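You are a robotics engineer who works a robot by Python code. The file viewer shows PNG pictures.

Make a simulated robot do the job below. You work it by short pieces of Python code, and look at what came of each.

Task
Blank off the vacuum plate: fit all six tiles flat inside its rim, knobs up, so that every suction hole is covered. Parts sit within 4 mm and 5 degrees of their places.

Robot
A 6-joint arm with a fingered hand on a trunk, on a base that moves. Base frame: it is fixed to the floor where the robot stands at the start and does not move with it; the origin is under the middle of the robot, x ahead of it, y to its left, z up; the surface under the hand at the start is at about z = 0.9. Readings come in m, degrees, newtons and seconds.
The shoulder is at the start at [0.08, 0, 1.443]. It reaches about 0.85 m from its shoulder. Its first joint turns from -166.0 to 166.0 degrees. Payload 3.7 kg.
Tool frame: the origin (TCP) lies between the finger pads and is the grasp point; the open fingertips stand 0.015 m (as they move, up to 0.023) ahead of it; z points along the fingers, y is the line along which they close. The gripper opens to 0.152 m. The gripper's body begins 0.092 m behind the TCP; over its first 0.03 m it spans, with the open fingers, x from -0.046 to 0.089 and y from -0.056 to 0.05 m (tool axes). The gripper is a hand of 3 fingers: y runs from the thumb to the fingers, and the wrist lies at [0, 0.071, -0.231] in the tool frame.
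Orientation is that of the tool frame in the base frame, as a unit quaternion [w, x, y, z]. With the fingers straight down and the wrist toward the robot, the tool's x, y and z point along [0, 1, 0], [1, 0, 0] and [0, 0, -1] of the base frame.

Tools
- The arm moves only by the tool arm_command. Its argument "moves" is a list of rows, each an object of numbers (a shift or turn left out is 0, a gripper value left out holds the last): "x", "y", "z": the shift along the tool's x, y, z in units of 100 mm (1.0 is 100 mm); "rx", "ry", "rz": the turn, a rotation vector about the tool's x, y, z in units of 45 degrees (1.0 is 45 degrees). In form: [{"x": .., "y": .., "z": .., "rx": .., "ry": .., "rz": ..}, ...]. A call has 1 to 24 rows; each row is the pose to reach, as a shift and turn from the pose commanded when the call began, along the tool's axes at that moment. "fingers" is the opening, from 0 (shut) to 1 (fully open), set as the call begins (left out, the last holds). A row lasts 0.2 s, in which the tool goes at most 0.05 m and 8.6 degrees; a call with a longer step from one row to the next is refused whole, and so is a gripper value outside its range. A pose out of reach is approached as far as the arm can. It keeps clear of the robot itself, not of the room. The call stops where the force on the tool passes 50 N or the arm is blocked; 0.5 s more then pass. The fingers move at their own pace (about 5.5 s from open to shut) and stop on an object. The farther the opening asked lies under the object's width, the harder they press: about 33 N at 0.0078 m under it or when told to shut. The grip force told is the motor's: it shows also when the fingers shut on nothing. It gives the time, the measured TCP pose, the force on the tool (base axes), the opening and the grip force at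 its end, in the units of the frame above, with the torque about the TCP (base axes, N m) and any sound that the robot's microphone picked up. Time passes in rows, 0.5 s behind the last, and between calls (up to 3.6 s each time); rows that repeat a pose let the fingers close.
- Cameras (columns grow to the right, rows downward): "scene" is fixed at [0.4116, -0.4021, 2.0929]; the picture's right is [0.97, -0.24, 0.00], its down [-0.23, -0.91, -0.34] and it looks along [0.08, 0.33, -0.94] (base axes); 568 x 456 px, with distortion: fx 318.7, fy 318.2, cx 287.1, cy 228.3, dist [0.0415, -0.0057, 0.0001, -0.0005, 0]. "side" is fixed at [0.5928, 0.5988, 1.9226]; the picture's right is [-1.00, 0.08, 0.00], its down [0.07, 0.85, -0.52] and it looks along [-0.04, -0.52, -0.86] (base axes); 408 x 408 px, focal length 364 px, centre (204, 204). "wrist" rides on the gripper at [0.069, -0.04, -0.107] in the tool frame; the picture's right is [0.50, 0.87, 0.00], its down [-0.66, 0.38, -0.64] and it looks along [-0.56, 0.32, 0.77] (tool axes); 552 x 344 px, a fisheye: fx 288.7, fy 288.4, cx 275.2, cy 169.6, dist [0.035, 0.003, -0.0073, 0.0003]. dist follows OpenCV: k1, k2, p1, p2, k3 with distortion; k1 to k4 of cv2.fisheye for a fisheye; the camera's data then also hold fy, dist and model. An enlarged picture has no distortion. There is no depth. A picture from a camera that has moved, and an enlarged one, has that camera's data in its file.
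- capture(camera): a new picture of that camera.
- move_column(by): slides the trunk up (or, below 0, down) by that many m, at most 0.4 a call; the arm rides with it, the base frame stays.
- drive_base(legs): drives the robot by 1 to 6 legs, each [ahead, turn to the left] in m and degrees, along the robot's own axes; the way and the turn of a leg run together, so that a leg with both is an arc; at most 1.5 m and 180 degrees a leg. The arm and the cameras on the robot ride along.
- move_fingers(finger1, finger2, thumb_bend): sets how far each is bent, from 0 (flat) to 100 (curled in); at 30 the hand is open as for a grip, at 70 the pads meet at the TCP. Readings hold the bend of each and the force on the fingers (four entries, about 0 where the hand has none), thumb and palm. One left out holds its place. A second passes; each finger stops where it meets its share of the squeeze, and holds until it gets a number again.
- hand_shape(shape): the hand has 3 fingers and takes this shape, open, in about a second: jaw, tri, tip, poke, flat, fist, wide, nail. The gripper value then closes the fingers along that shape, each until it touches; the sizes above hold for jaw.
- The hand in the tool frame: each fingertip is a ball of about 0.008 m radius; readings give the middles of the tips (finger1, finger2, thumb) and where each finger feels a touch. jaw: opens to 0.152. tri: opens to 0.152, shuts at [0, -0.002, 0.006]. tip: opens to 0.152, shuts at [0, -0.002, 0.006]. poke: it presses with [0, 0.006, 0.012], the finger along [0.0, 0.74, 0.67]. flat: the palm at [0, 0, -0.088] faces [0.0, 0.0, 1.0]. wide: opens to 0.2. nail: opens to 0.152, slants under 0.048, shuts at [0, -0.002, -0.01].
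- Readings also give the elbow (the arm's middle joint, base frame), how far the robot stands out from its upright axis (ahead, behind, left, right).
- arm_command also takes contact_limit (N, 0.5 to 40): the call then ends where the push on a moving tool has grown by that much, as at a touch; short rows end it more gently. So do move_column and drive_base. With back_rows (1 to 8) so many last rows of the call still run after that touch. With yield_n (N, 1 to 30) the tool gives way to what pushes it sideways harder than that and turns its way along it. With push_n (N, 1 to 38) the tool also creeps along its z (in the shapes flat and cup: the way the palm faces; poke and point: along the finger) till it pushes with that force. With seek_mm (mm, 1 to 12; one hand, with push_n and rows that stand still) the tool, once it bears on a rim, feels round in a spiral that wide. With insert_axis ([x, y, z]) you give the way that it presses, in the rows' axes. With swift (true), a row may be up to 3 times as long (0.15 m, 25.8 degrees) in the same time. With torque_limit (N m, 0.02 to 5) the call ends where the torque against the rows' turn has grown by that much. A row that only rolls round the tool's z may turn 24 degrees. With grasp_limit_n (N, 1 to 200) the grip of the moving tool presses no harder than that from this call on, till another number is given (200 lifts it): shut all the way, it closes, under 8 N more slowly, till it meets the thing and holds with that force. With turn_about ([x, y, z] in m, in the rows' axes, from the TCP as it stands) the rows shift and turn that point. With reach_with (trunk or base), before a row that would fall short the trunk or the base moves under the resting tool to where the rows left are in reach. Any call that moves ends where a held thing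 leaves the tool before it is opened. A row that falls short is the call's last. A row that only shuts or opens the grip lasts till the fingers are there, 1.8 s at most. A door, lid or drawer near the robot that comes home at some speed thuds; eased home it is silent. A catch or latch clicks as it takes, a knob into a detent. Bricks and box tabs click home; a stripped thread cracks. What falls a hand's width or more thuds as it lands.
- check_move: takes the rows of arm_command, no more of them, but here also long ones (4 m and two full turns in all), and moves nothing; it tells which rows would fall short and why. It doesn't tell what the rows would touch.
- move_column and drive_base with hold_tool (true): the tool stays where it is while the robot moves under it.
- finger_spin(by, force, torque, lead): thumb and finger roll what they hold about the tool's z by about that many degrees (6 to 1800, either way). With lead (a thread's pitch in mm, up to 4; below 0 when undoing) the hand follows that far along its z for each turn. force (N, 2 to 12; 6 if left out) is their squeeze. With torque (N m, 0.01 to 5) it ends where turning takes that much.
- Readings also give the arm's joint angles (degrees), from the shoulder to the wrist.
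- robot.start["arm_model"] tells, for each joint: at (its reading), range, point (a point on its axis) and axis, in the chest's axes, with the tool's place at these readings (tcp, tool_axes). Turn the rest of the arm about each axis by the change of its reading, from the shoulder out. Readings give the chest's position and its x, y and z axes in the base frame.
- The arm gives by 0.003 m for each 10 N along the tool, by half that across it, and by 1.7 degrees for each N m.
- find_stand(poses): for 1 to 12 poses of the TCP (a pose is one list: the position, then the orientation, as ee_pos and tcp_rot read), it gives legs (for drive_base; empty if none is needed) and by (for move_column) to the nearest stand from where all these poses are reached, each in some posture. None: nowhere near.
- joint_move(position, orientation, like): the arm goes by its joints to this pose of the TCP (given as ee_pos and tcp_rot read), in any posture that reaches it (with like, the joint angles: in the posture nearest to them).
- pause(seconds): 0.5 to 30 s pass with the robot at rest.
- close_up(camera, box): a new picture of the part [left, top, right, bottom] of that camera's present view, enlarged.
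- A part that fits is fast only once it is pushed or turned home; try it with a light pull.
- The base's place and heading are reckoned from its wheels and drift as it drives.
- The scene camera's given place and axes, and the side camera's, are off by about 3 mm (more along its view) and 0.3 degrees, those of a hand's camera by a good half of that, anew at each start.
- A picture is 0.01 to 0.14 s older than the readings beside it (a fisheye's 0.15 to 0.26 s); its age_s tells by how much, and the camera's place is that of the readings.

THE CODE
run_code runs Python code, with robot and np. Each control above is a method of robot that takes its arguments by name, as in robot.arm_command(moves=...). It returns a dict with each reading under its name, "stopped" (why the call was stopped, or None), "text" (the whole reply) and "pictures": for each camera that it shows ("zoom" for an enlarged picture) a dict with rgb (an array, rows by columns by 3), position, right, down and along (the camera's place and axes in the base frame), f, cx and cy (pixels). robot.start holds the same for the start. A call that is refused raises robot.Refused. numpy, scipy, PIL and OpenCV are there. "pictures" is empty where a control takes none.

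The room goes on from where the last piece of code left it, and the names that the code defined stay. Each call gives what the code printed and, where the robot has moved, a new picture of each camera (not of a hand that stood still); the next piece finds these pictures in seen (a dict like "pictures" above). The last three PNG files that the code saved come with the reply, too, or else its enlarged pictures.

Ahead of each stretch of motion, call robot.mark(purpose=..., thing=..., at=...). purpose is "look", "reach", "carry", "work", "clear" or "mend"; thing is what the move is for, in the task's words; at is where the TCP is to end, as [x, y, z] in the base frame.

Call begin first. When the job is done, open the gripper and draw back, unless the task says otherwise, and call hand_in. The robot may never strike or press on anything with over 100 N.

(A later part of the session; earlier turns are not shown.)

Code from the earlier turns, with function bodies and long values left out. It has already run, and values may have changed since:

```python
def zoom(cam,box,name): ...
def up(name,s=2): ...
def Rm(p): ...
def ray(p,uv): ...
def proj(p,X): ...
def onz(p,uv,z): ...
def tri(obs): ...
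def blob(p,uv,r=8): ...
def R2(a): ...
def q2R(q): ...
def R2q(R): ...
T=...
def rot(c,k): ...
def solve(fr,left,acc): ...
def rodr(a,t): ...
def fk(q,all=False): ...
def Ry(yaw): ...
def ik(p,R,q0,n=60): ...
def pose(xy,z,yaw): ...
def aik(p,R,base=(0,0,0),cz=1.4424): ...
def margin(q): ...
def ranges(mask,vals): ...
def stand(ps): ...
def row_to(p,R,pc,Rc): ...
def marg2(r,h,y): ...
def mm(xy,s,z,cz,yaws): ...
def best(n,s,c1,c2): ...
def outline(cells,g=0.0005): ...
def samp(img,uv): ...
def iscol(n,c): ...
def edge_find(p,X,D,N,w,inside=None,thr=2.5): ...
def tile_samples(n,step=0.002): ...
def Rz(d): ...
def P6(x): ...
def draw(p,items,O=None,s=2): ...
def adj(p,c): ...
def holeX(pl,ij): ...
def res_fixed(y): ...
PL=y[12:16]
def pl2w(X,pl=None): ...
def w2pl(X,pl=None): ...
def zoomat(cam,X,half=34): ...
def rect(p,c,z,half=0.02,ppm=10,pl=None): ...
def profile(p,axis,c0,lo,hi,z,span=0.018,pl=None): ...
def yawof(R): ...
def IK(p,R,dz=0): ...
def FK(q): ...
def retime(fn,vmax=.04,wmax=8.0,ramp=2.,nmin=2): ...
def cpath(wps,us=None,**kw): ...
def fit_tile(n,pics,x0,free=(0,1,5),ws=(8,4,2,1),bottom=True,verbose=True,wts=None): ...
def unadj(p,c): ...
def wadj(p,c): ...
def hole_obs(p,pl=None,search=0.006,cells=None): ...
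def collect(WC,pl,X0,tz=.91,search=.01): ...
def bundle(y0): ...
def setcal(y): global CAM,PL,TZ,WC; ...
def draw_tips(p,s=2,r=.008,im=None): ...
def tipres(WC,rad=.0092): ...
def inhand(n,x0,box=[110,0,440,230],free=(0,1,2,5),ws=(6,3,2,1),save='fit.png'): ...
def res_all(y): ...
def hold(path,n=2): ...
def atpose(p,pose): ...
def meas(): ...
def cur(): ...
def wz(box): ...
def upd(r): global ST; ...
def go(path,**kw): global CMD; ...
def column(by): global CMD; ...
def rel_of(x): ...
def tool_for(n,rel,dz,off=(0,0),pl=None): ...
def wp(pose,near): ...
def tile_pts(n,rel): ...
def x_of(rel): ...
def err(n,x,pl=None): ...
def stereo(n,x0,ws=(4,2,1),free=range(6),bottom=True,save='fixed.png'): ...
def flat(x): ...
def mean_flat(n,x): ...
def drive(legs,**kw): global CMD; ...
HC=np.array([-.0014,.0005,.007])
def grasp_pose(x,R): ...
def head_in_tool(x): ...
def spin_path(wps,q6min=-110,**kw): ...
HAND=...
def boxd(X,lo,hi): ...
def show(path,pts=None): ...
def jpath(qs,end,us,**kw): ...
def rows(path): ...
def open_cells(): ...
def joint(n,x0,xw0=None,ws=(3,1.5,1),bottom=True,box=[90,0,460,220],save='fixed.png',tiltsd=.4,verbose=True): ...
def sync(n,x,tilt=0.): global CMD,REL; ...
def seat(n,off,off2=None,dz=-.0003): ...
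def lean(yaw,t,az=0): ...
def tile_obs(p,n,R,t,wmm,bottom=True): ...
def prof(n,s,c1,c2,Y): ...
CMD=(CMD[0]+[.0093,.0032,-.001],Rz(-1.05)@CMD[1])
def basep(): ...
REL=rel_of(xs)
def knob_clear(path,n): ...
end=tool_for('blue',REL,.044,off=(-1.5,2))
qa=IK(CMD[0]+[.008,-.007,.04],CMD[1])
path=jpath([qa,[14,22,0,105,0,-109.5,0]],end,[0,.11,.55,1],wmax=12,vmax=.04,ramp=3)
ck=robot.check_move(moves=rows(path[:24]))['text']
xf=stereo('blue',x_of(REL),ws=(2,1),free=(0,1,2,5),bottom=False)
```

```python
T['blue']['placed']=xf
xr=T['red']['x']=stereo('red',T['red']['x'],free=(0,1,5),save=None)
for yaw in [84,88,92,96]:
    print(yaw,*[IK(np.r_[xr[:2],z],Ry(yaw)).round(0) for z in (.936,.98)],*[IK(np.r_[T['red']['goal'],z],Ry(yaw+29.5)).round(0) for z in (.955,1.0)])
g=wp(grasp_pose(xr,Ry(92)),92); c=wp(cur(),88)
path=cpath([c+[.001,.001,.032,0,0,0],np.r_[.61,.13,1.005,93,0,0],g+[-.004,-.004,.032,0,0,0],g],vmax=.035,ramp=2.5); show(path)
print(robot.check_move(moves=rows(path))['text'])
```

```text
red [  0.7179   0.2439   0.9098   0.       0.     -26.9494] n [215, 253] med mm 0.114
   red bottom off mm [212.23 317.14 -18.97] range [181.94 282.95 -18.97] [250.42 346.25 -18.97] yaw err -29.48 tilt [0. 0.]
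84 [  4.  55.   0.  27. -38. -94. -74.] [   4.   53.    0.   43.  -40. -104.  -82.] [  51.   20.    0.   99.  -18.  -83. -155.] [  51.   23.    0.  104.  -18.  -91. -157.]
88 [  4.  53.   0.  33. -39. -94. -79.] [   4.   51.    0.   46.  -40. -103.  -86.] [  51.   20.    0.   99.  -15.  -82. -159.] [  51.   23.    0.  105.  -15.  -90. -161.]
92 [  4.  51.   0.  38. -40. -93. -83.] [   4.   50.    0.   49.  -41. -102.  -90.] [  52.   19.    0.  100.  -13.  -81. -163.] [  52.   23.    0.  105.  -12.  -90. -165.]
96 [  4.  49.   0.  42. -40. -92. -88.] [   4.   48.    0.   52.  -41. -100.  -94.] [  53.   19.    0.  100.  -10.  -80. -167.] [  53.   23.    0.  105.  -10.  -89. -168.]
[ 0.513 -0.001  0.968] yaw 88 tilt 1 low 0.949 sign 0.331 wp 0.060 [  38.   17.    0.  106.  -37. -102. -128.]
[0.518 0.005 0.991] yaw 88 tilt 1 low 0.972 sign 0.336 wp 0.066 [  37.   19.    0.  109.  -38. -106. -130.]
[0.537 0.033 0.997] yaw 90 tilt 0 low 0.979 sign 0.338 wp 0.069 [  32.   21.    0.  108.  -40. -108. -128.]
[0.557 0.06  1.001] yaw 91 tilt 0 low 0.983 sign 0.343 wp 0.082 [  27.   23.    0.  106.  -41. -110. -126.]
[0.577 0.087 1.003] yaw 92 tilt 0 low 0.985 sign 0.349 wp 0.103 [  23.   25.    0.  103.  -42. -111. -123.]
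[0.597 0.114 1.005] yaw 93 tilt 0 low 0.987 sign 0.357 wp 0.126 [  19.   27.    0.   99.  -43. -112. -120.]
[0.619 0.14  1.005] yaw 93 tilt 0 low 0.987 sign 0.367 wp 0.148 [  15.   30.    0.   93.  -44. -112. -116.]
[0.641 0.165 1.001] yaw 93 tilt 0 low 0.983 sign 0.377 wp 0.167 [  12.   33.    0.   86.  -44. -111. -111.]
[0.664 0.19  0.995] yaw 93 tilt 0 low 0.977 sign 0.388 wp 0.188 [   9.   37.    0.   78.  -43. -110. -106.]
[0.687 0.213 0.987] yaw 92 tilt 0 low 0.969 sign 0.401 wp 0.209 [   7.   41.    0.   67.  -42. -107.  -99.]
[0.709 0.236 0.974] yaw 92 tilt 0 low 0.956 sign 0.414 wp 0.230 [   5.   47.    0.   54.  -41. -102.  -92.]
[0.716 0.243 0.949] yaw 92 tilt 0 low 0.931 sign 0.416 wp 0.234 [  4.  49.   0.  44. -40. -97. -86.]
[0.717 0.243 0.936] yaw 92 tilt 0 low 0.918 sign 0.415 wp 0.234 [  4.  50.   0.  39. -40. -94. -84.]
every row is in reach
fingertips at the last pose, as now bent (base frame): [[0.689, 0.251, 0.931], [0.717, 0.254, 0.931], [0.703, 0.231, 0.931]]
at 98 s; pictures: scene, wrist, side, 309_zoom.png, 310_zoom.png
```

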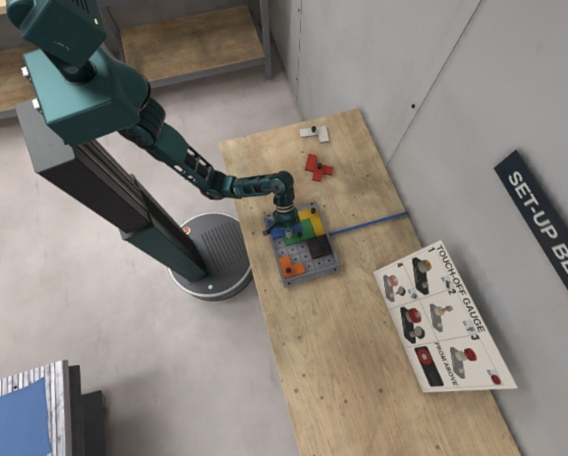

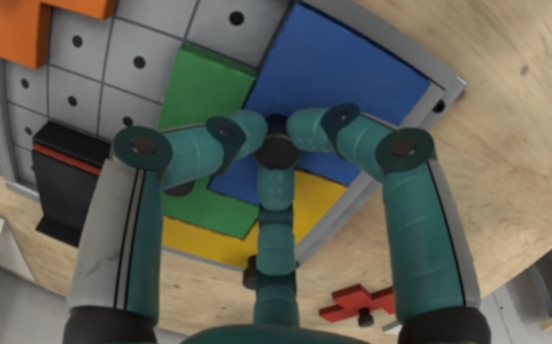

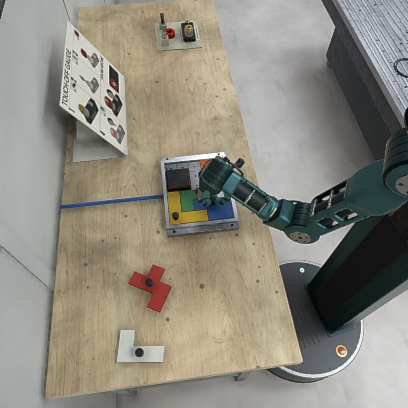

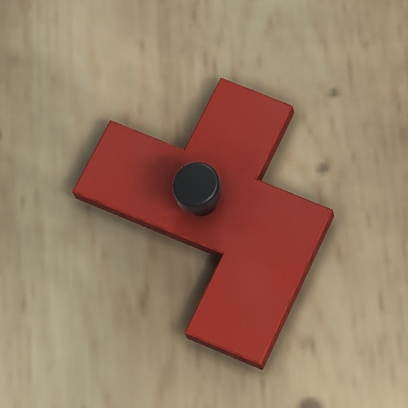

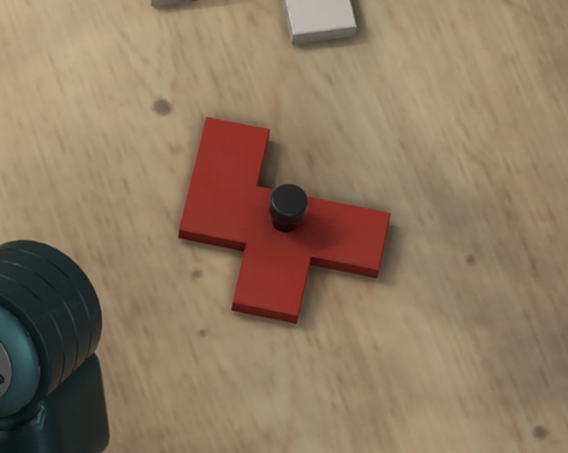

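```python
robot.mark(purpose='clear',thing='blue tile',at=[.514,.0,.99])
go([cur()],fingers=0.24)
robot.mark(purpose='reach',thing='red tile',at=[float(a) for a in g[:3]])
path=cpath([c+[.001,.001,.032,0,0,0],np.r_[.61,.13,1.003,95,0,0],g+[-.004,-.004,.032,0,0,0],g],vmax=.035,ramp=3.5)
go(hold(path,2),fingers=0.29)
xw,pw=inhand('red',xr,box=[90,0,460,220],free=(0,1,2,5))
xs=stereo('red',xr,free=(0,1,5),save=None)
e=head_in_tool(xw)-HC
if np.abs(e).max()<.0027 and np.linalg.norm(xs[:2]-xr[:2])<.001:
    go([cur()]*2,fingers=0.0)
    xw,pw=inhand('red',xw,box=[90,0,460,220],free=(0,1,2,5))
    xs=stereo('red',xw,free=(0,1,2,5))
```

```text
t 99.8 stopped None p [ 0.5022 -0.0018  0.955 ] yaw 88.97 F [0.03, 0.45, 0.66] M [0.0, 0.01, 0.01] open 0.0377 grip 0.0 q [38.1, 16.5, 0.0, 104.3, -36.7, -100.1, -126.5] chest [0.0846, 0.2013, 1.399]
   meas-cmd mm [-10.7  -0.5   0.9] [0.48 0.28 0.94]
t 103.1 stopped None p [0.7027 0.245  0.9364] yaw 92.98 F [0.52, -0.21, -0.2] M [0.01, 0.0, -0.02] open 0.0449 grip 0.0 q [4.1, 50.6, 0.0, 37.6, -39.5, -93.4, -83.7] chest [0.0847, 0.2015, 1.399]
   meas-cmd mm [-13.8   1.6   0.6] [0.22 0.46 0.98]
red [  0.7185   0.2449   0.9092   0.       0.     -26.7058] n [161] med mm 0.13
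head centre in tool mm [-2.   1.4  7.6] tips centre [ 0.2 -0.1  5.8] tile axis in tool [0. 0.]
red [  0.718    0.2439   0.9098   0.       0.     -26.9368] n [83, 164] med mm 0.126
   red bottom off mm [212.28 317.12 -18.97] range [182.   282.94 -18.97] [250.45 346.22 -18.97] yaw err -29.47 tilt [0. 0.]
t 105.1 stopped None p [0.7024 0.2448 0.9362] yaw 92.98 F [-0.19, 0.18, 0.42] M [0.04, -0.02, -0.01] open 0.0165 grip 32.9 q [4.1, 50.5, 0.0, 37.8, -39.4, -93.4, -83.8] chest [0.0847, 0.2013, 1.399]
   meas-cmd mm [-14.1   1.4   0.4] [0.34 0.46 0.98]
   > touch: [[0.0075, 0.0066, 0.0059], [-0.0114, 0.0055, 0.0062], [0.0003, -0.0089, 0.0054]]
red [  0.7191   0.245    0.9102   0.       0.     -28.1488] n [149] med mm 0.093
head centre in tool mm [-2.6  1.5  6.6] tips centre [-0.6  0.6  5.8] tile axis in tool [0. 0.]
red [  0.7183   0.2439   0.9102   0.       0.     -28.2965] n [85, 175] med mm 0.123
   red bottom off mm [212.54 317.26 -18.6 ] range [180.85 281.51 -18.6 ] [252.66 347.67 -18.6 ] yaw err -30.83 tilt [0. 0.]
at 105 s; pictures: scene, wrist, side, fit.png, fixed.png
```

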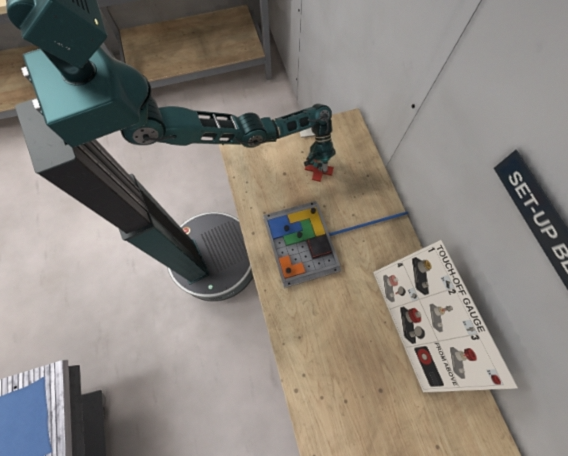

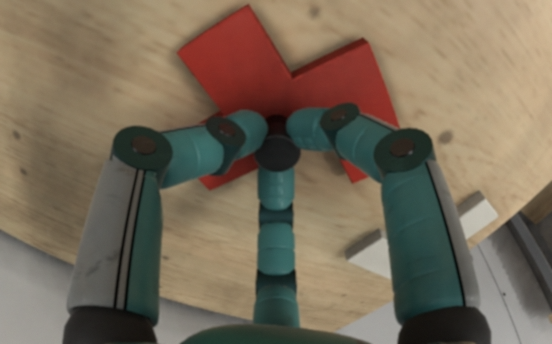

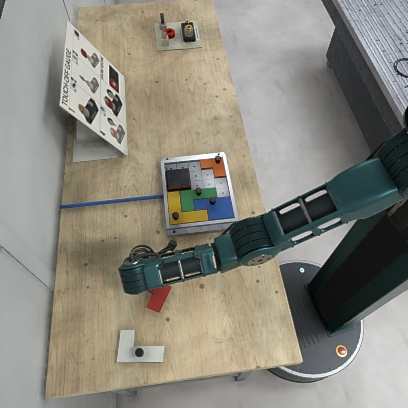

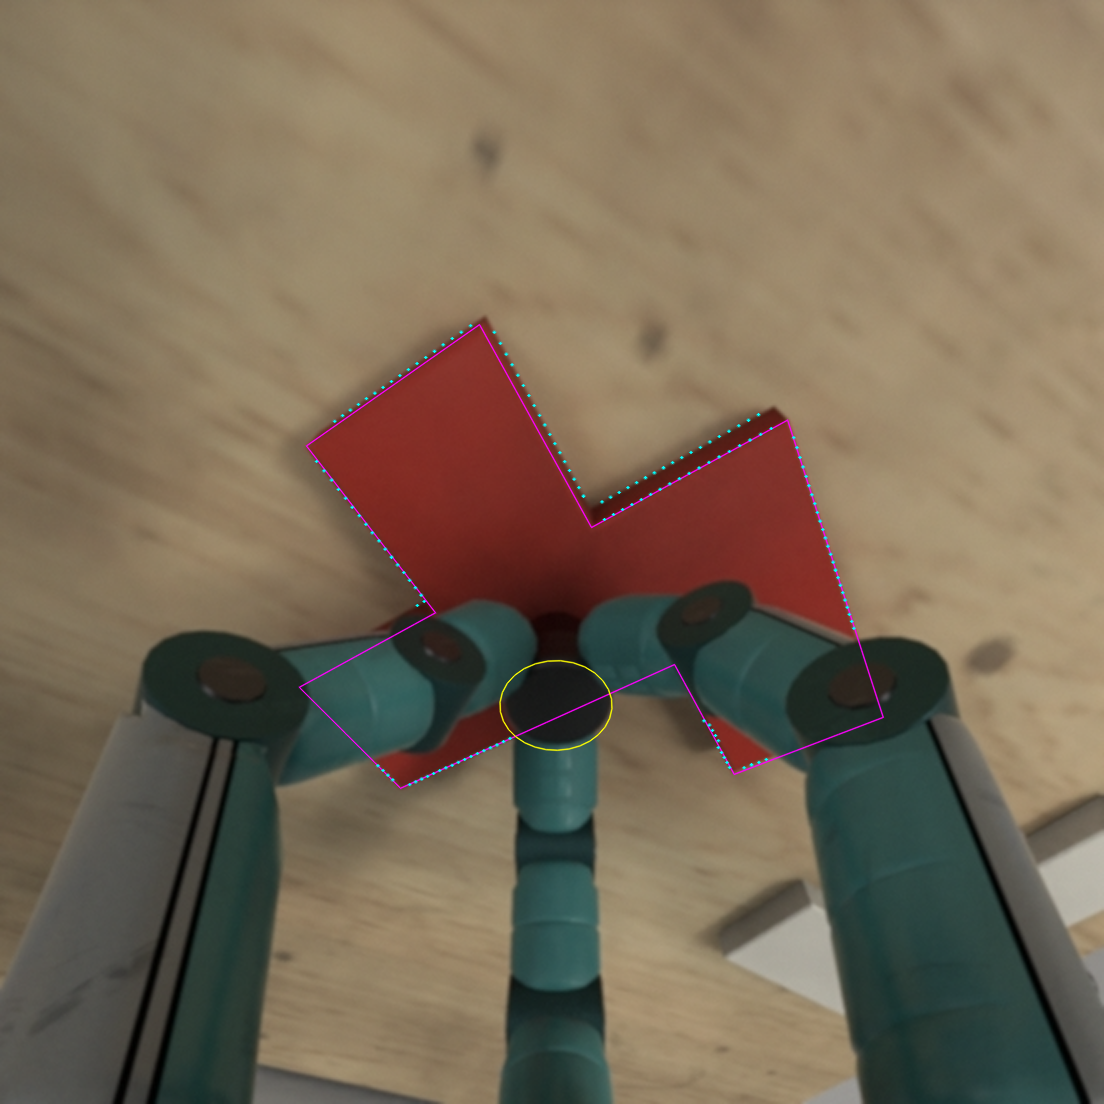

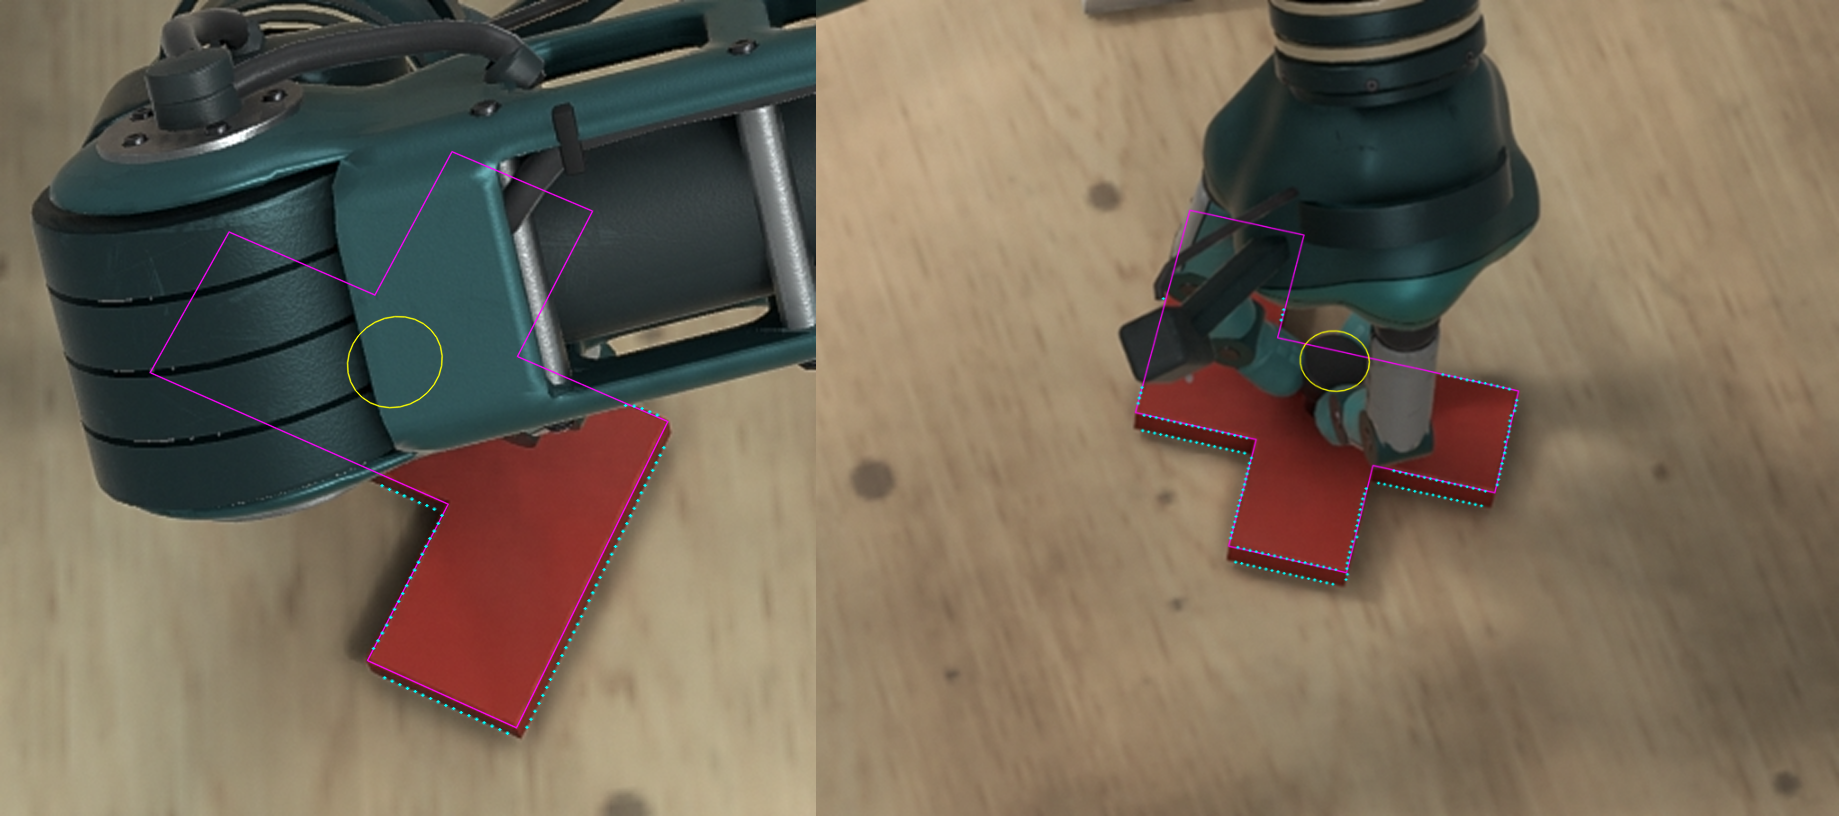

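```python
for n in ['green','orange','blue']:
    y=flat(T[n]['placed']); y[2]=PL[2]+.0107
    T[n]['placed']=stereo(n,y,ws=(1.5,1),free=(0,1,5),bottom=False,save=None)
REL=rel_of(xs); c=wp(cur(),92)
w=wp(tool_for('red',REL,.042,off=(-1,0)),122)
path=cpath([c+[-.004,-.005,.035,1,0,0],np.r_[.64,.125,1.018,103,0,0],w+[.022,.036,.02,-3,0,0],w],ramp=3); show(path,tile_pts('red',REL)); knob_clear(path,'red')
print(robot.check_move(moves=rows(path+[tool_for('red',REL,0)]))['text'])
```

```text
green [   0.5563   -0.0374    0.9295    0.        0.     -176.8471] n [160, 178] med mm 0.316
   green bottom off mm [-0.51  0.79  0.7 ] range [-0.94  0.07  0.7 ] [-0.09  1.36  0.7 ] yaw err 0.62 tilt [0. 0.]
orange [ 0.4813 -0.1611  0.9295  0.      0.      2.1485] n [114, 144] med mm 0.133
   orange bottom off mm [-0.53  0.32  0.7 ] range [-0.8   0.05  0.7 ] [-0.27  0.58  0.7 ] yaw err -0.38 tilt [0. 0.]
blue [   0.5146    0.0004    0.9295    0.        0.     -177.4187] n [165, 176] med mm 0.12
   blue bottom off mm [-0.29  0.32  0.7 ] range [-0.33  0.26  0.7 ] [-0.26  0.36  0.7 ] yaw err 0.05 tilt [0. 0.]
[0.716 0.243 0.949] yaw 92 tilt 0 low 0.913 sign 0.416 wp 0.234 [  4.  49.   0.  44. -40. -97. -86.]
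[0.712 0.237 0.974] yaw 93 tilt 0 low 0.938 sign 0.414 wp 0.233 [   5.   47.    0.   53.  -41. -101.  -93.]
[0.694 0.21  0.995] yaw 96 tilt 0 low 0.959 sign 0.396 wp 0.205 [   7.   42.    0.   67.  -42. -105. -103.]
[0.674 0.179 1.008] yaw 98 tilt 0 low 0.972 sign 0.376 wp 0.174 [  11.   38.    0.   78.  -42. -107. -112.]
[0.654 0.147 1.016] yaw 101 tilt 0 low 0.980 sign 0.356 wp 0.143 [  15.   35.    0.   87.  -41. -107. -120.]
[0.633 0.114 1.018] yaw 104 tilt 0 low 0.982 sign 0.335 wp 0.113 [  19.   32.    0.   94.  -39. -105. -127.]
[0.613 0.081 1.018] yaw 107 tilt 0 low 0.982 sign 0.316 wp 0.083 [  24.   29.    0.   99.  -36. -103. -134.]
[0.593 0.048 1.018] yaw 111 tilt 0 low 0.982 sign 0.300 wp 0.055 [  29.   27.    0.  103.  -32. -101. -141.]
[0.573 0.014 1.017] yaw 114 tilt 0 low 0.982 sign 0.285 wp 0.036 [  35.   25.    0.  106.  -27.  -98. -148.]
[ 0.554 -0.019  1.017] yaw 117 tilt 0 low 0.981 sign 0.274 wp 0.034 [  41.   24.    0.  107.  -21.  -96. -155.]
[ 0.534 -0.053  1.015] yaw 120 tilt 0 low 0.980 sign 0.267 wp 0.032 [  47.   24.    0.  107.  -16.  -94. -161.]
[ 0.521 -0.073  1.005] yaw 122 tilt 0 low 0.969 sign 0.262 wp 0.021 [  51.   23.    0.  106.  -13.  -91. -165.]
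[ 0.516 -0.081  0.996] yaw 123 tilt 0 low 0.961 sign 0.260 wp 0.013 [  53.   22.    0.  105.  -11.  -89. -166.]
blue min knob clearance 0.017 row 11 [0.027 0.028 0.025 0.017 0.02 ]
white min knob clearance 0.104 row 0 [0.387 0.428 0.469 0.493 0.503]
orange min knob clearance 0.019 row 12 [0.129 0.092 0.056 0.031 0.019]
yellow min knob clearance 0.028 row 6 [0.028 0.048 0.08  0.099 0.108]
green min knob clearance 0.012 row 12 [0.027 0.028 0.025 0.015 0.012]
every row is in reach
fingertips at the last pose, as now bent (base frame): [[0.493, -0.084, 0.948], [0.515, -0.067, 0.948], [0.515, -0.094, 0.949]]
at 105 s; pictures: scene, wrist, side, 326_zoom.png, 327_zoom.png, 328_zoom.png
```

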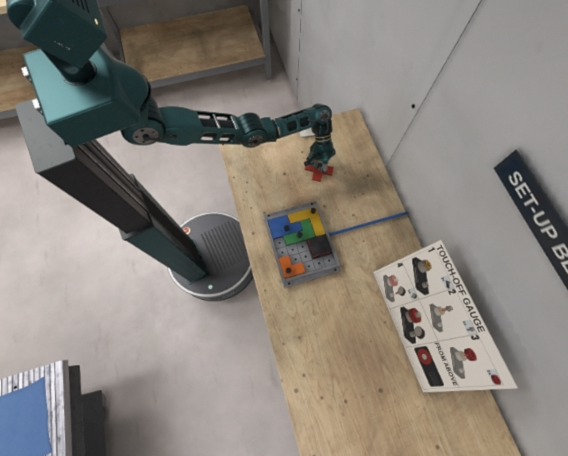

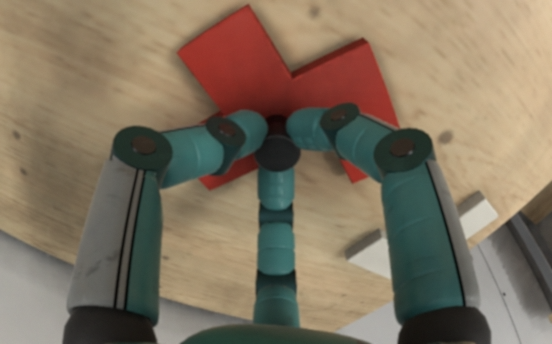

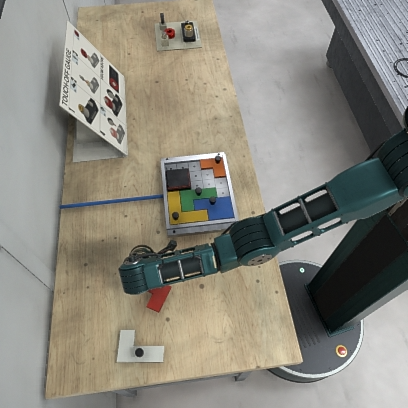

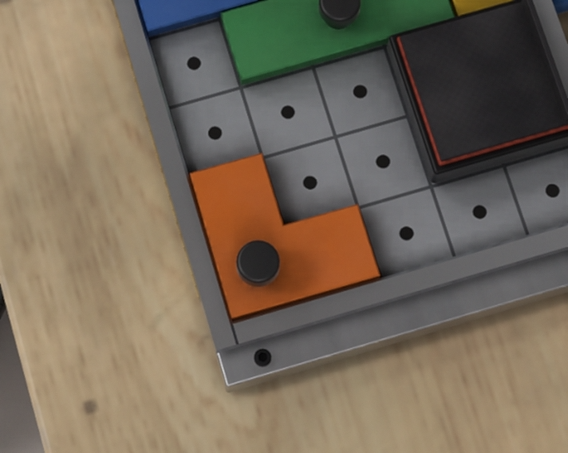

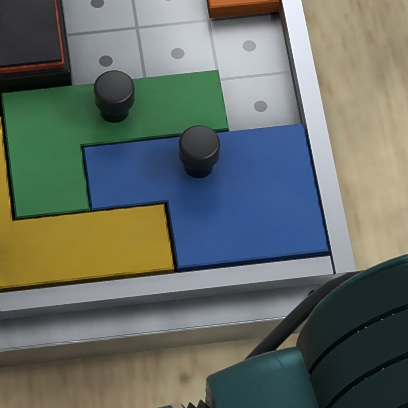

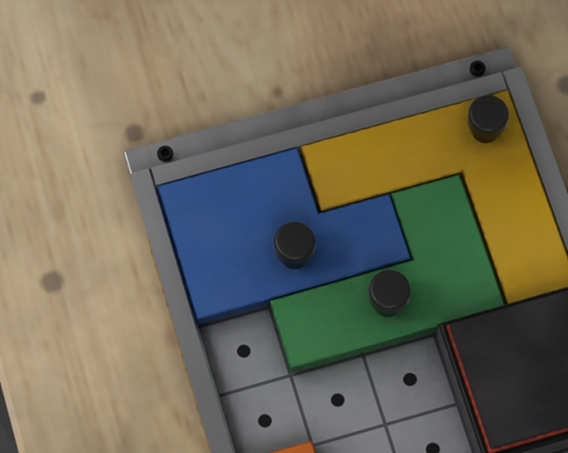

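```python
robot.mark(purpose='carry',thing='red tile',at=[float(a) for a in tool_for('red',REL,0)[0]])
go(hold(path,4))
xf=stereo('red',x_of(REL),ws=(6,4,2,1),save=None)
xf=joint('red',xf)
```

```text
t 109.0 stopped None p [ 0.5087 -0.0834  0.9954] yaw 123.35 F [-0.03, 0.14, -1.01] M [-0.02, -0.03, 0.0] open 0.0166 grip 33.0 q [52.5, 22.5, 0.0, 104.5, -11.7, -88.8, -165.8] chest [0.0847, 0.2007, 1.3983]
   meas-cmd mm [-7.6 -2.2 -1. ] [0.01 0.36 0.53]
   > touch: [[0.0077, 0.006, 0.0059], [-0.0109, 0.0056, 0.006], [-0.0002, -0.0083, 0.0047]]
red [ 0.5179 -0.08    0.9708 -1.6201 -0.3362  2.0361] n [204, 116] med mm 0.115
   red bottom off mm [-0.59 -0.46 42.11] range [-1.07 -1.02 40.05] [-0.03  0.02 43.8 ] yaw err -0.50 tilt [-1.62 -0.34]
 hand camera alone:   red bottom off mm [-0.27 -0.85 45.12] range [-0.96 -1.63 44.76] [ 0.51 -0.17 45.38] yaw err -0.70 tilt [-0.17 -0.19]
 all: [ 0.5178 -0.08    0.9708 -1.2828 -0.5929  2.0876] n [205, 121, 152] holes [1, 2, 0, 0] cam [ 0.76 -1.02  0.1   0.03  0.43 -0.31] med 0.126
   red bottom off mm [-0.54 -0.36 42.05] range [-0.98 -0.85 40.09] [-0.04  0.07 43.53] yaw err -0.44 tilt [-1.28 -0.59]
at 109 s; pictures: scene, wrist, side, fixed.png
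```

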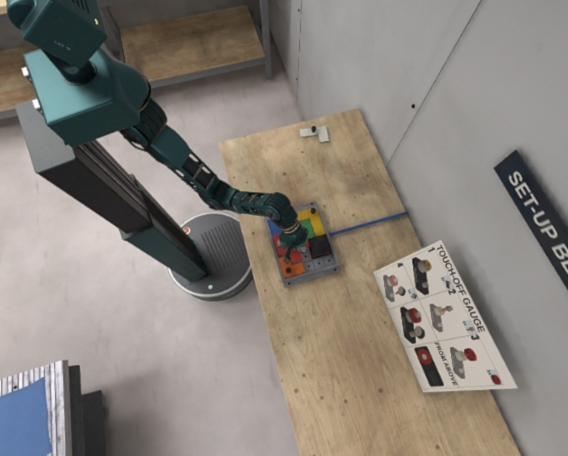

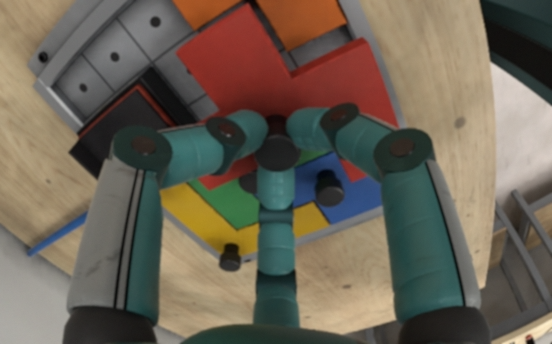

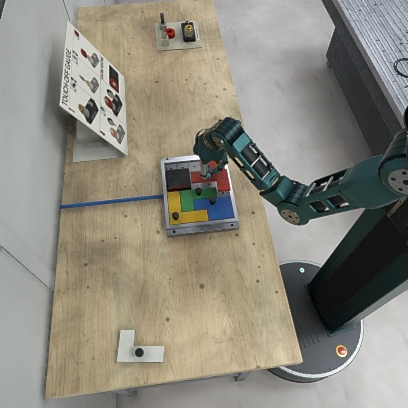

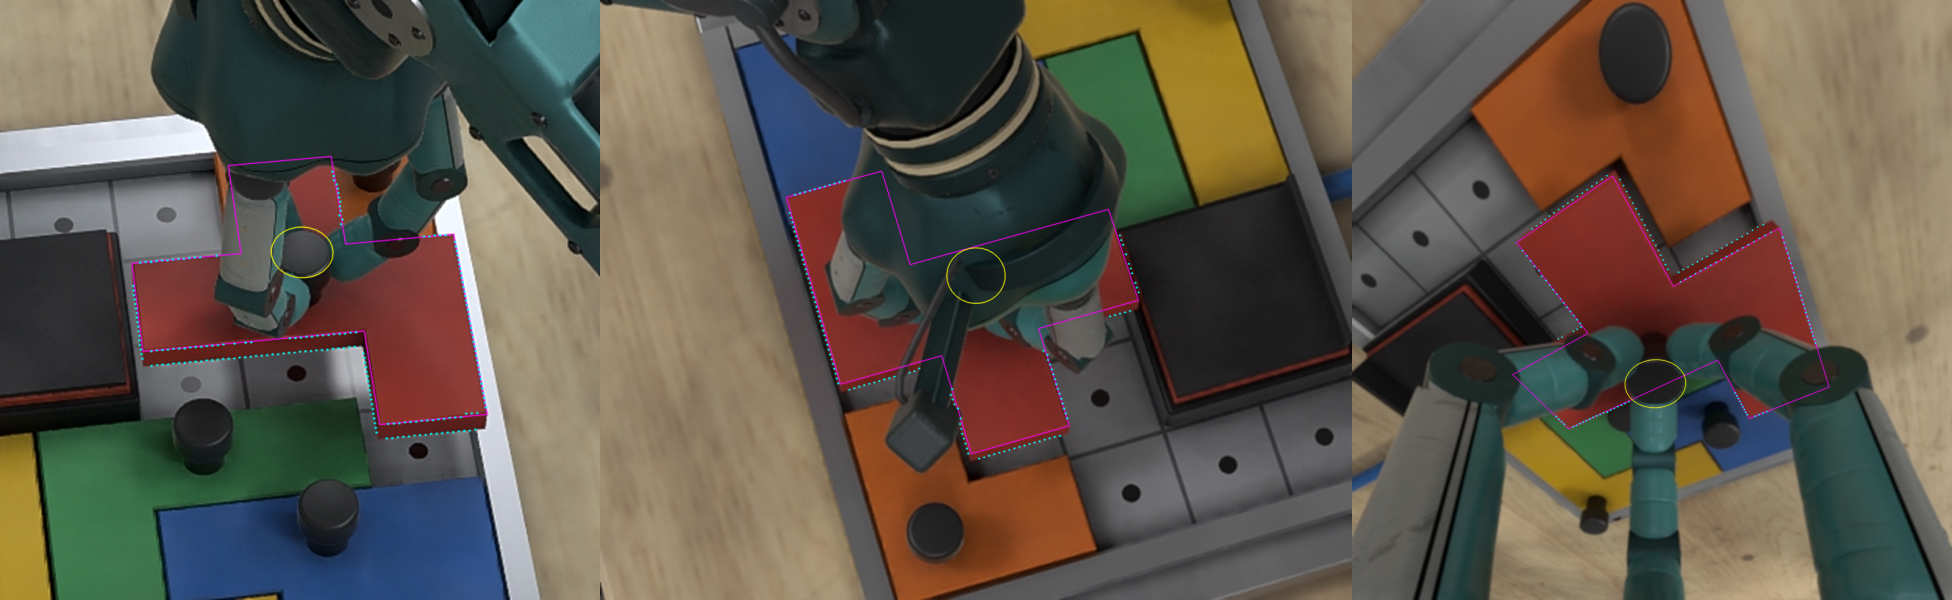

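```python
sync('red',xf,.75)
go(hold(cpath([wp(tool_for('red',REL,.0142,off=(0,.2)),122)],vmax=.012),4))
xf=joint('red',x_of(REL))
```

```text
t 111.1 stopped None p [ 0.5069 -0.0836  0.9679] yaw 123.86 F [-0.25, 0.11, -1.2] M [0.03, -0.02, 0.0] open 0.0161 grip 32.4 q [52.9, 21.2, 0.0, 100.3, -10.7, -84.5, -165.3] chest [0.0847, 0.2008, 1.3983]
   meas-cmd mm [-10.6  -2.2  -0.7] [0.34 0.41 0.59]
   > touch: [[0.008, 0.0066, 0.0062], [-0.0116, 0.0061, 0.0056], [0.0007, -0.0086, 0.005]]
 hand camera alone:   red bottom off mm [-0.1   0.73 13.68] range [-0.25  0.55 13.49] [ 0.08  0.88 13.88] yaw err -0.16 tilt [-0.01 -0.17]
 all: [ 0.5177 -0.079   0.9427 -0.2424  0.0889  2.5657] n [193, 91, 135] holes [1, 1, 0, 0] cam [ 1.64  0.57  0.75 -0.37  1.23 -0.18] med 0.088
   red bottom off mm [-0.75  0.8  13.93] range [-0.78  0.76 13.69] [-0.71  0.83 14.18] yaw err 0.03 tilt [-0.24  0.09]
at 111 s; pictures: scene, wrist, side, fixed.png
```

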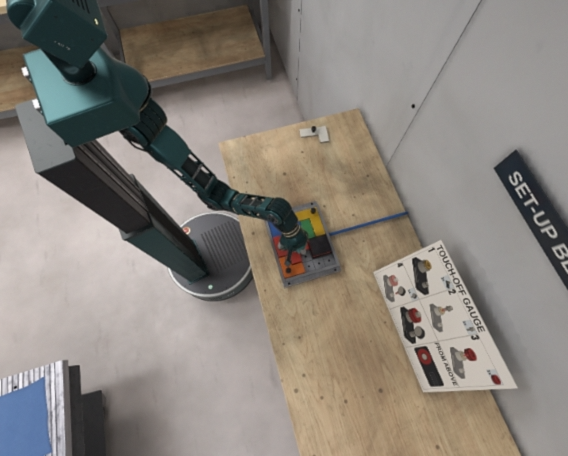

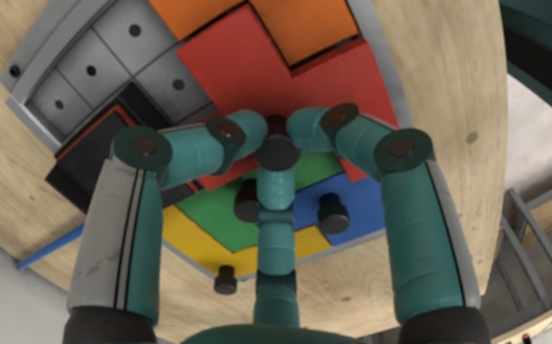

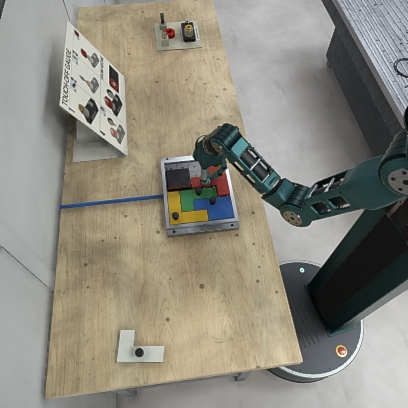

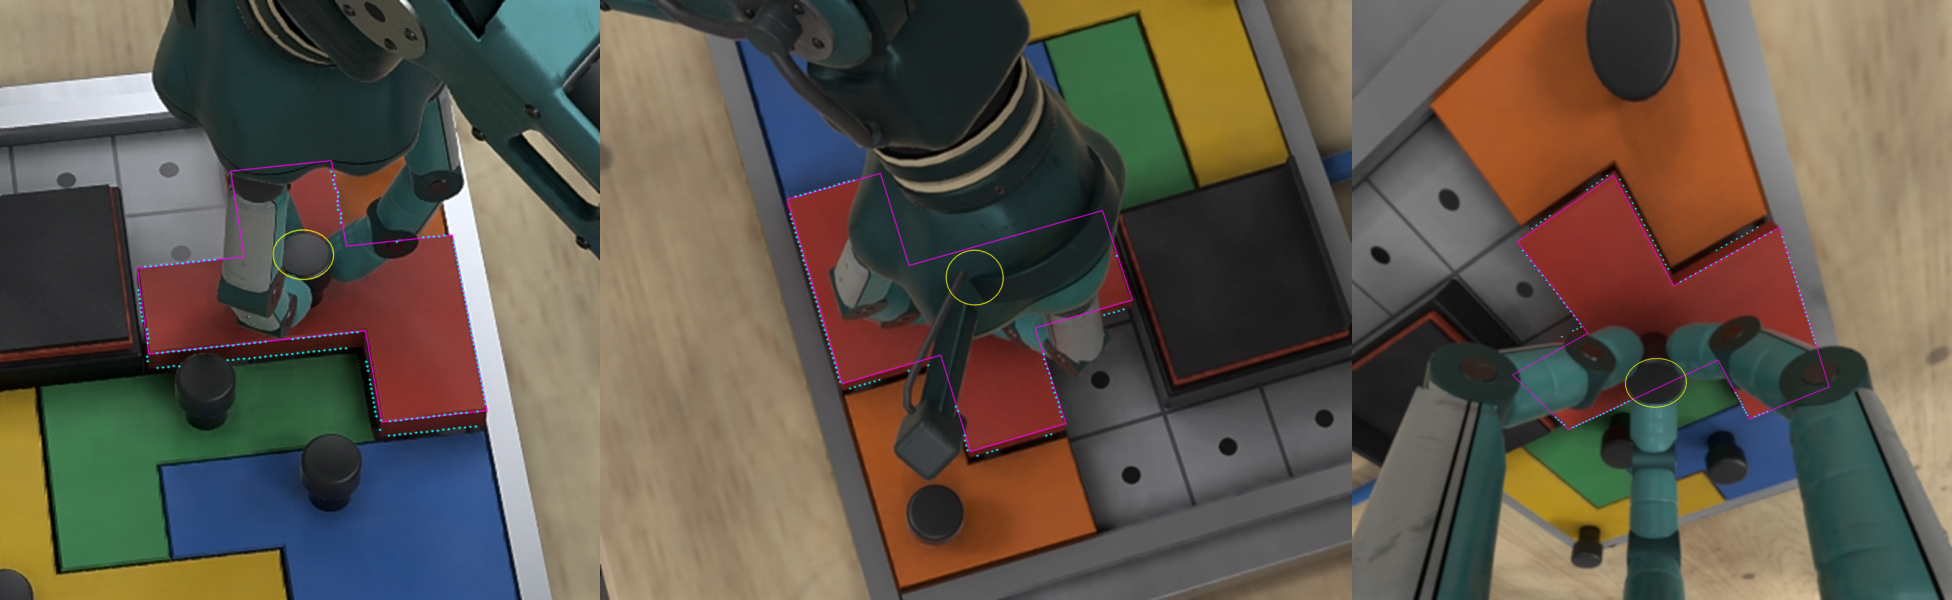

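```python
sync('red',xf,.3)
r=seat('red',(0,.3),(-.1,.4),dz=-.0004)
xf=stereo('red',x_of(REL),ws=(2,1),free=(0,1,2,5),bottom=False)
xwh=T['white']['x']=stereo('white',T['white']['x'],free=(0,1,5),save=None)
for dz in [-.05,-.07,-.09]:
    for yaw in [-105,-100,-96]:
        print(dz,yaw,*[(lambda q:None if q is None else q.round(0))(IK(np.r_[xwh[:2],z],Ry(yaw),dz)) for z in (.938,.975)])
for dz in [-.07,-.03,0,.02]:
    print('place',dz,*[(lambda q:None if q is None else q.round(0))(IK(np.r_[T['white']['goal'],z],Ry(89),dz)) for z in (.957,1.01)])
```

```text
t 113.4 stopped None p [ 0.5074 -0.0824  0.9546] yaw 123.86 F [0.24, -0.9, 1.46] M [0.02, -0.04, -0.04] open 0.0161 grip 33.2 q [52.9, 20.3, 0.0, 98.6, -10.8, -82.0, -164.8] chest [0.0844, 0.2008, 1.3983]
   meas-cmd mm [-9.9 -1.2  0.6] [0.27 0.44 0.62]
   > touch: [[0.0072, 0.0055, 0.0062], [-0.0107, 0.0055, 0.0053], [-0.0002, -0.009, 0.005]]
red [ 0.5173 -0.0787  0.9291 -0.      0.      2.8025] n [125, 106] med mm 0.142
   red bottom off mm [-1.04  1.16  0.32] range [-1.34  0.9   0.32] [-0.78  1.46  0.32] yaw err 0.27 tilt [-0.  0.]
white [ 0.7432  0.4274  0.9098  0.      0.     -5.2464] n [183, 130] med mm 0.15
   white bottom off mm [178.04 536.5  -18.97] range [ 46.39 450.78 -18.97] [287.51 623.09 -18.97] yaw err 172.22 tilt [0. 0.]
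-0.05 -105 [ -0.  55.   0.  40.  36. -76. 116.] [ -0.  55.   0.  47.  35. -82. 120.]
-0.05 -100 [ -0.  57.   0.  35.  37. -77. 110.] [ -0.  57.   0.  43.  36. -84. 115.]
-0.05 -96 [  0.  60.   0.  29.  39. -77. 104.] [  0.  59.   0.  40.  38. -85. 110.]
-0.07 -105 [ -0.  55.   0.  44.  35. -80. 118.] [ -0.  56.   0.  50.  35. -85. 122.]
-0.07 -100 [ -0.  57.   0.  40.  37. -81. 113.] [ -0.  58.   0.  47.  36. -87. 117.]
-0.07 -96 [  0.  59.   0.  36.  38. -82. 108.] [  0.  59.   0.  43.  37. -88. 113.]
-0.09 -105 [ -0.  55.   0.  48.  35. -83. 120.] [ -0.  57.   0.  52.  34. -88. 124.]
-0.09 -100 [ -0.  57.   0.  44.  36. -84. 115.] [ -0.  59.   0.  49.  36. -89. 119.]
-0.09 -96 [  0.  59.   0.  40.  38. -85. 111.] [  0.  60.   0.  46.  37. -90. 115.]
place -0.07 [  49.   47.    0.   65.  -32.  -87. -131.] [  49.   50.    0.   70.  -32.  -94. -135.]
place -0.03 [  49.   45.    0.   60.  -32.  -81. -127.] [  49.   48.    0.   67.  -32.  -89. -132.]
place 0 [  49.   45.    0.   55.  -33.  -76. -124.] [  49.   46.    0.   63.  -32.  -85. -129.]
place 0.02 [  49.   45.    0.   50.  -33.  -72. -121.] [  49.   45.    0.   61.  -32.  -81. -127.]
at 113 s; pictures: scene, wrist, side, fixed.png
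```

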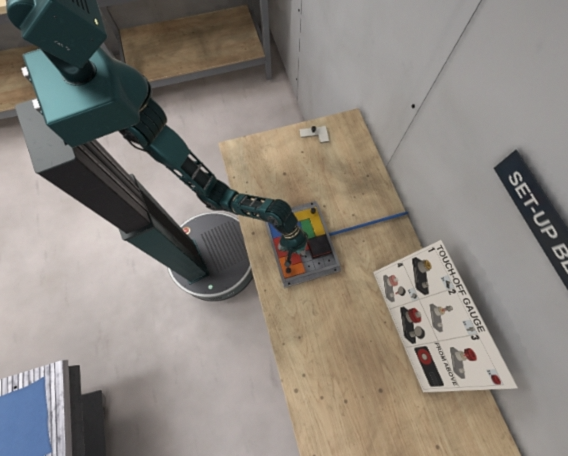

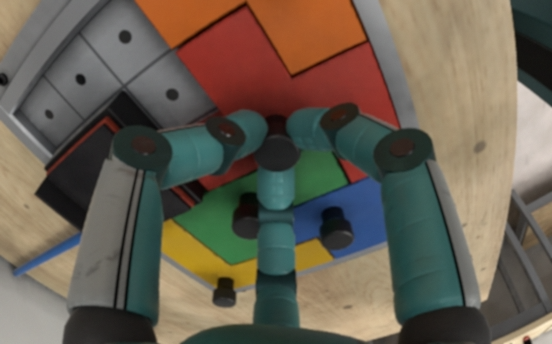

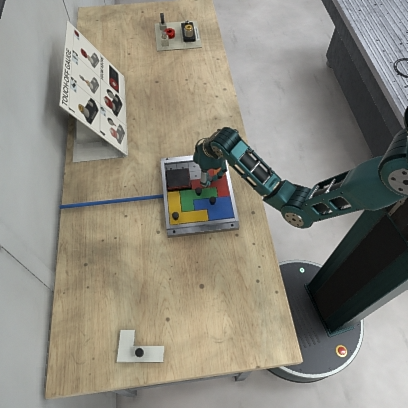

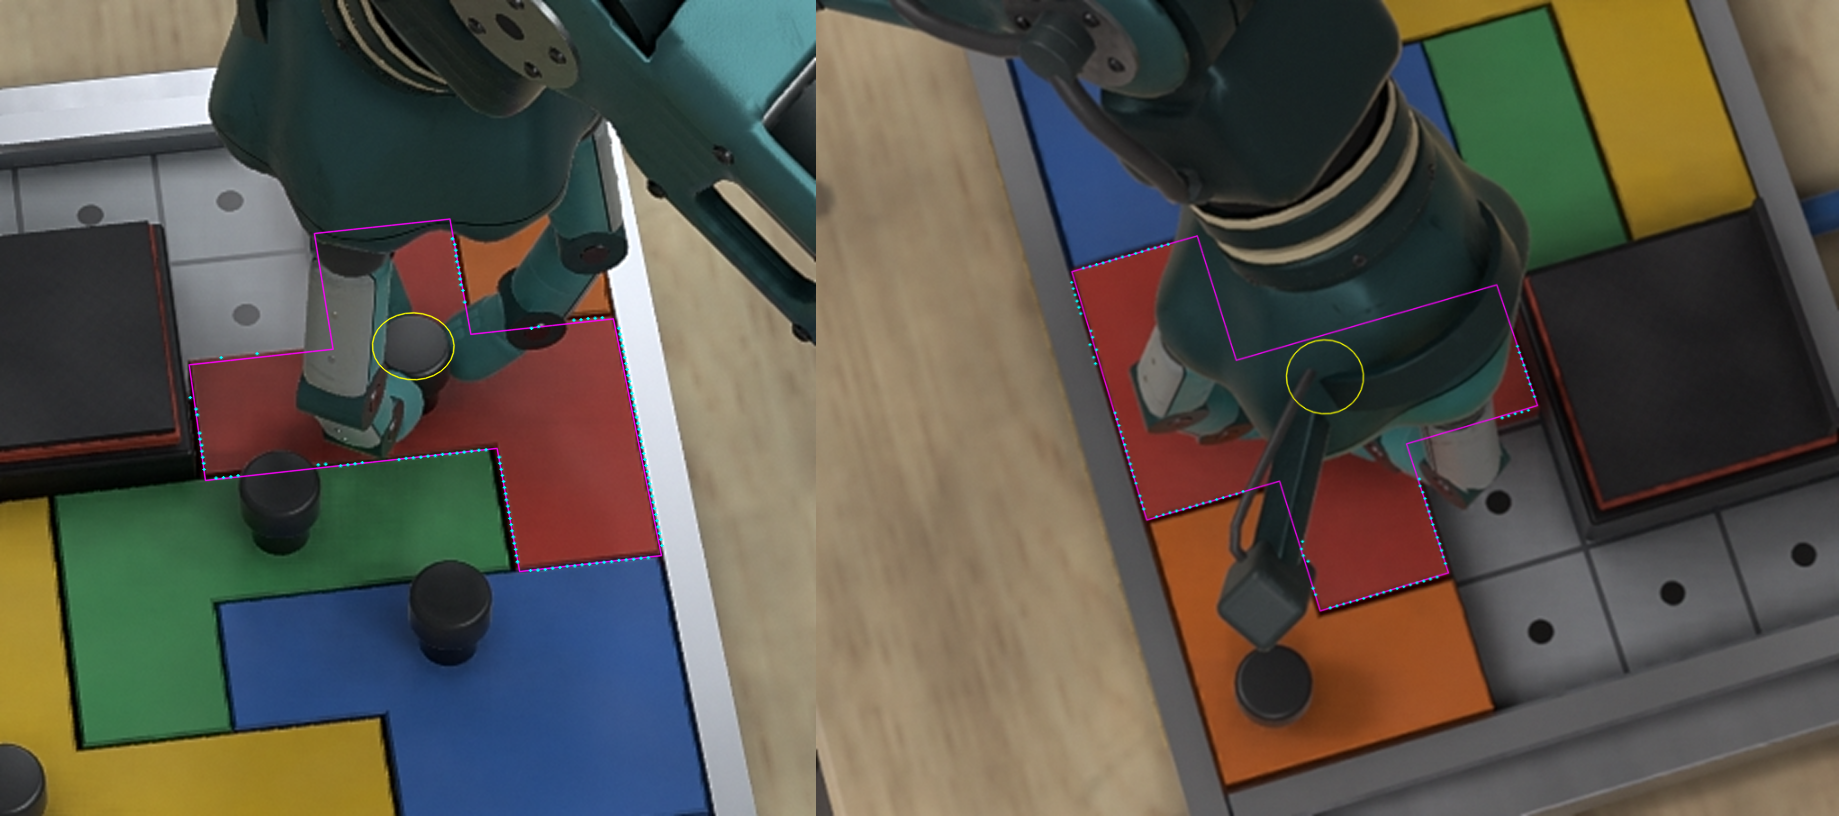

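```python
T['red']['placed']=xf
gw=grasp_pose(xwh,Ry(-97)); gw=(gw[0]+[0,0,.0015],gw[1])
end=(gw[0]+[-.002,0,.1],gw[1]); print(IK(*end))
qa=IK(CMD[0]+[.002,.003,.05],CMD[1])
path=jpath([qa,[24,42,0,76,-6,-109,-15]],end,[0,.1,.55,1],wmax=13,vmax=.045,ramp=3); show(path); print(len(path))
def hand_knob(path):
    for m in T:
        x=T[m].get('placed',T[m].get('x')); d=[]
        for a,b in path:
            X=HAND[:,:3]@b.T+a; d.append((np.hypot(np.maximum(0,np.linalg.norm(X[:,:2]-x[:2],axis=1)-.011),np.maximum(0,X[:,2]-x[2]-.025))-HAND[:,3]).min())
        print(m,np.round(d[:7],3),np.round(min(d),3))
hand_knob(path)
print(robot.check_move(moves=rows(path[:24]))['text'])
```

```text
[ -0.07    58.3789   0.      43.303   37.1972 -86.4249 112.9561]
[ 0.517 -0.082  0.969] yaw 123 tilt 1 low 0.950 sign 0.266 wp 0.033 [  53.   21.    0.  101.  -11.  -84. -166.]
[ 0.518 -0.08   0.997] yaw 123 tilt 1 low 0.979 sign 0.278 wp 0.050 [  53.   23.    0.  105.  -11.  -90. -166.]
[ 0.544 -0.055  1.017] yaw 118 tilt 7 low 0.996 sign 0.276 wp 0.052 [  50.   27.    0.  104.  -11.  -96. -157.]
[ 0.576 -0.026  1.022] yaw 109 tilt 15 low 1.000 sign 0.270 wp 0.052 [  48.   29.    0.  101.  -10.  -99. -144.]
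[0.609 0.001 1.028] yaw 99 tilt 22 low 1.003 sign 0.268 wp 0.057 [  45.   31.    0.   98.  -10. -101. -129.]
[0.642 0.025 1.034] yaw 88 tilt 29 low 1.006 sign 0.269 wp 0.060 [  42.   32.    0.   96.  -10. -103. -114.]
[0.674 0.046 1.039] yaw 76 tilt 35 low 1.009 sign 0.273 wp 0.075 [  39.   34.    0.   93.   -9. -104.  -99.]
[0.703 0.063 1.044] yaw 64 tilt 39 low 1.012 sign 0.281 wp 0.087 [  37.   35.    0.   90.   -9. -106.  -84.]
[0.73  0.076 1.048] yaw 51 tilt 43 low 1.012 sign 0.291 wp 0.105 [  34.   36.    0.   87.   -8. -107.  -69.]
[0.753 0.087 1.051] yaw 38 tilt 45 low 1.012 sign 0.296 wp 0.125 [  31.   38.    0.   84.   -8. -108.  -53.]
[0.772 0.096 1.052] yaw 24 tilt 47 low 1.011 sign 0.294 wp 0.146 [  28.   39.    0.   81.   -7. -109.  -38.]
[0.787 0.104 1.053] yaw 11 tilt 48 low 1.011 sign 0.295 wp 0.169 [  25.   41.    0.   78.   -6. -109.  -22.]
[0.799 0.114 1.055] yaw -3 tilt 48 low 1.012 sign 0.302 wp 0.194 [  22.   43.    0.   74.   -5. -109.   -6.]
[0.807 0.13  1.056] yaw -17 tilt 48 low 1.013 sign 0.315 wp 0.225 [  19.   45.    0.   70.   -3. -108.   10.]
[0.812 0.154 1.054] yaw -30 tilt 46 low 1.013 sign 0.338 wp 0.237 [  16.   47.    0.   66.    1. -107.   26.]
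[0.812 0.184 1.05 ] yaw -44 tilt 43 low 1.011 sign 0.369 wp 0.252 [  13.   49.    0.   63.    5. -105.   42.]
[0.808 0.221 1.044] yaw -56 tilt 38 low 1.010 sign 0.409 wp 0.275 [  10.   51.    0.   59.   11. -102.   57.]
[0.799 0.263 1.038] yaw -67 tilt 31 low 1.007 sign 0.456 wp 0.305 [  8.  53.   0.  55.  17. -99.  71.]
[0.787 0.305 1.034] yaw -76 tilt 24 low 1.006 sign 0.503 wp 0.340 [  6.  54.   0.  52.  22. -96.  83.]
[0.773 0.346 1.032] yaw -84 tilt 16 low 1.008 sign 0.531 wp 0.379 [  4.  56.   0.  49.  27. -93.  94.]
[0.758 0.387 1.033] yaw -91 tilt 8 low 1.012 sign 0.548 wp 0.420 [  2.  57.   0.  46.  32. -90. 104.]
[0.748 0.414 1.036] yaw -95 tilt 3 low 1.017 sign 0.559 wp 0.448 [  0.  58.   0.  44.  36. -88. 110.]
[0.743 0.428 1.037] yaw -97 tilt 0 low 1.019 sign 0.564 wp 0.458 [ -0.  58.   0.  43.  37. -86. 113.]
23
blue [0.029 0.046 0.058 0.053 0.073 0.107 0.111] 0.029
white [0.479 0.481 0.46  0.433 0.407 0.387 0.358] 0.078
red [0.006 0.03  0.046 0.07  0.103 0.117 0.125] 0.006
orange [0.053 0.064 0.101 0.134 0.142 0.157 0.182] 0.053
yellow [0.103 0.113 0.096 0.074 0.068 0.059 0.063] 0.059
green [0.01  0.029 0.048 0.048 0.066 0.09  0.109] 0.01
every row is in reach
fingertips at the last pose, as now bent (base frame): [[0.739, 0.421, 1.032], [0.711, 0.423, 1.032], [0.728, 0.443, 1.033]]
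at 113 s; pictures: scene, wrist, side
```

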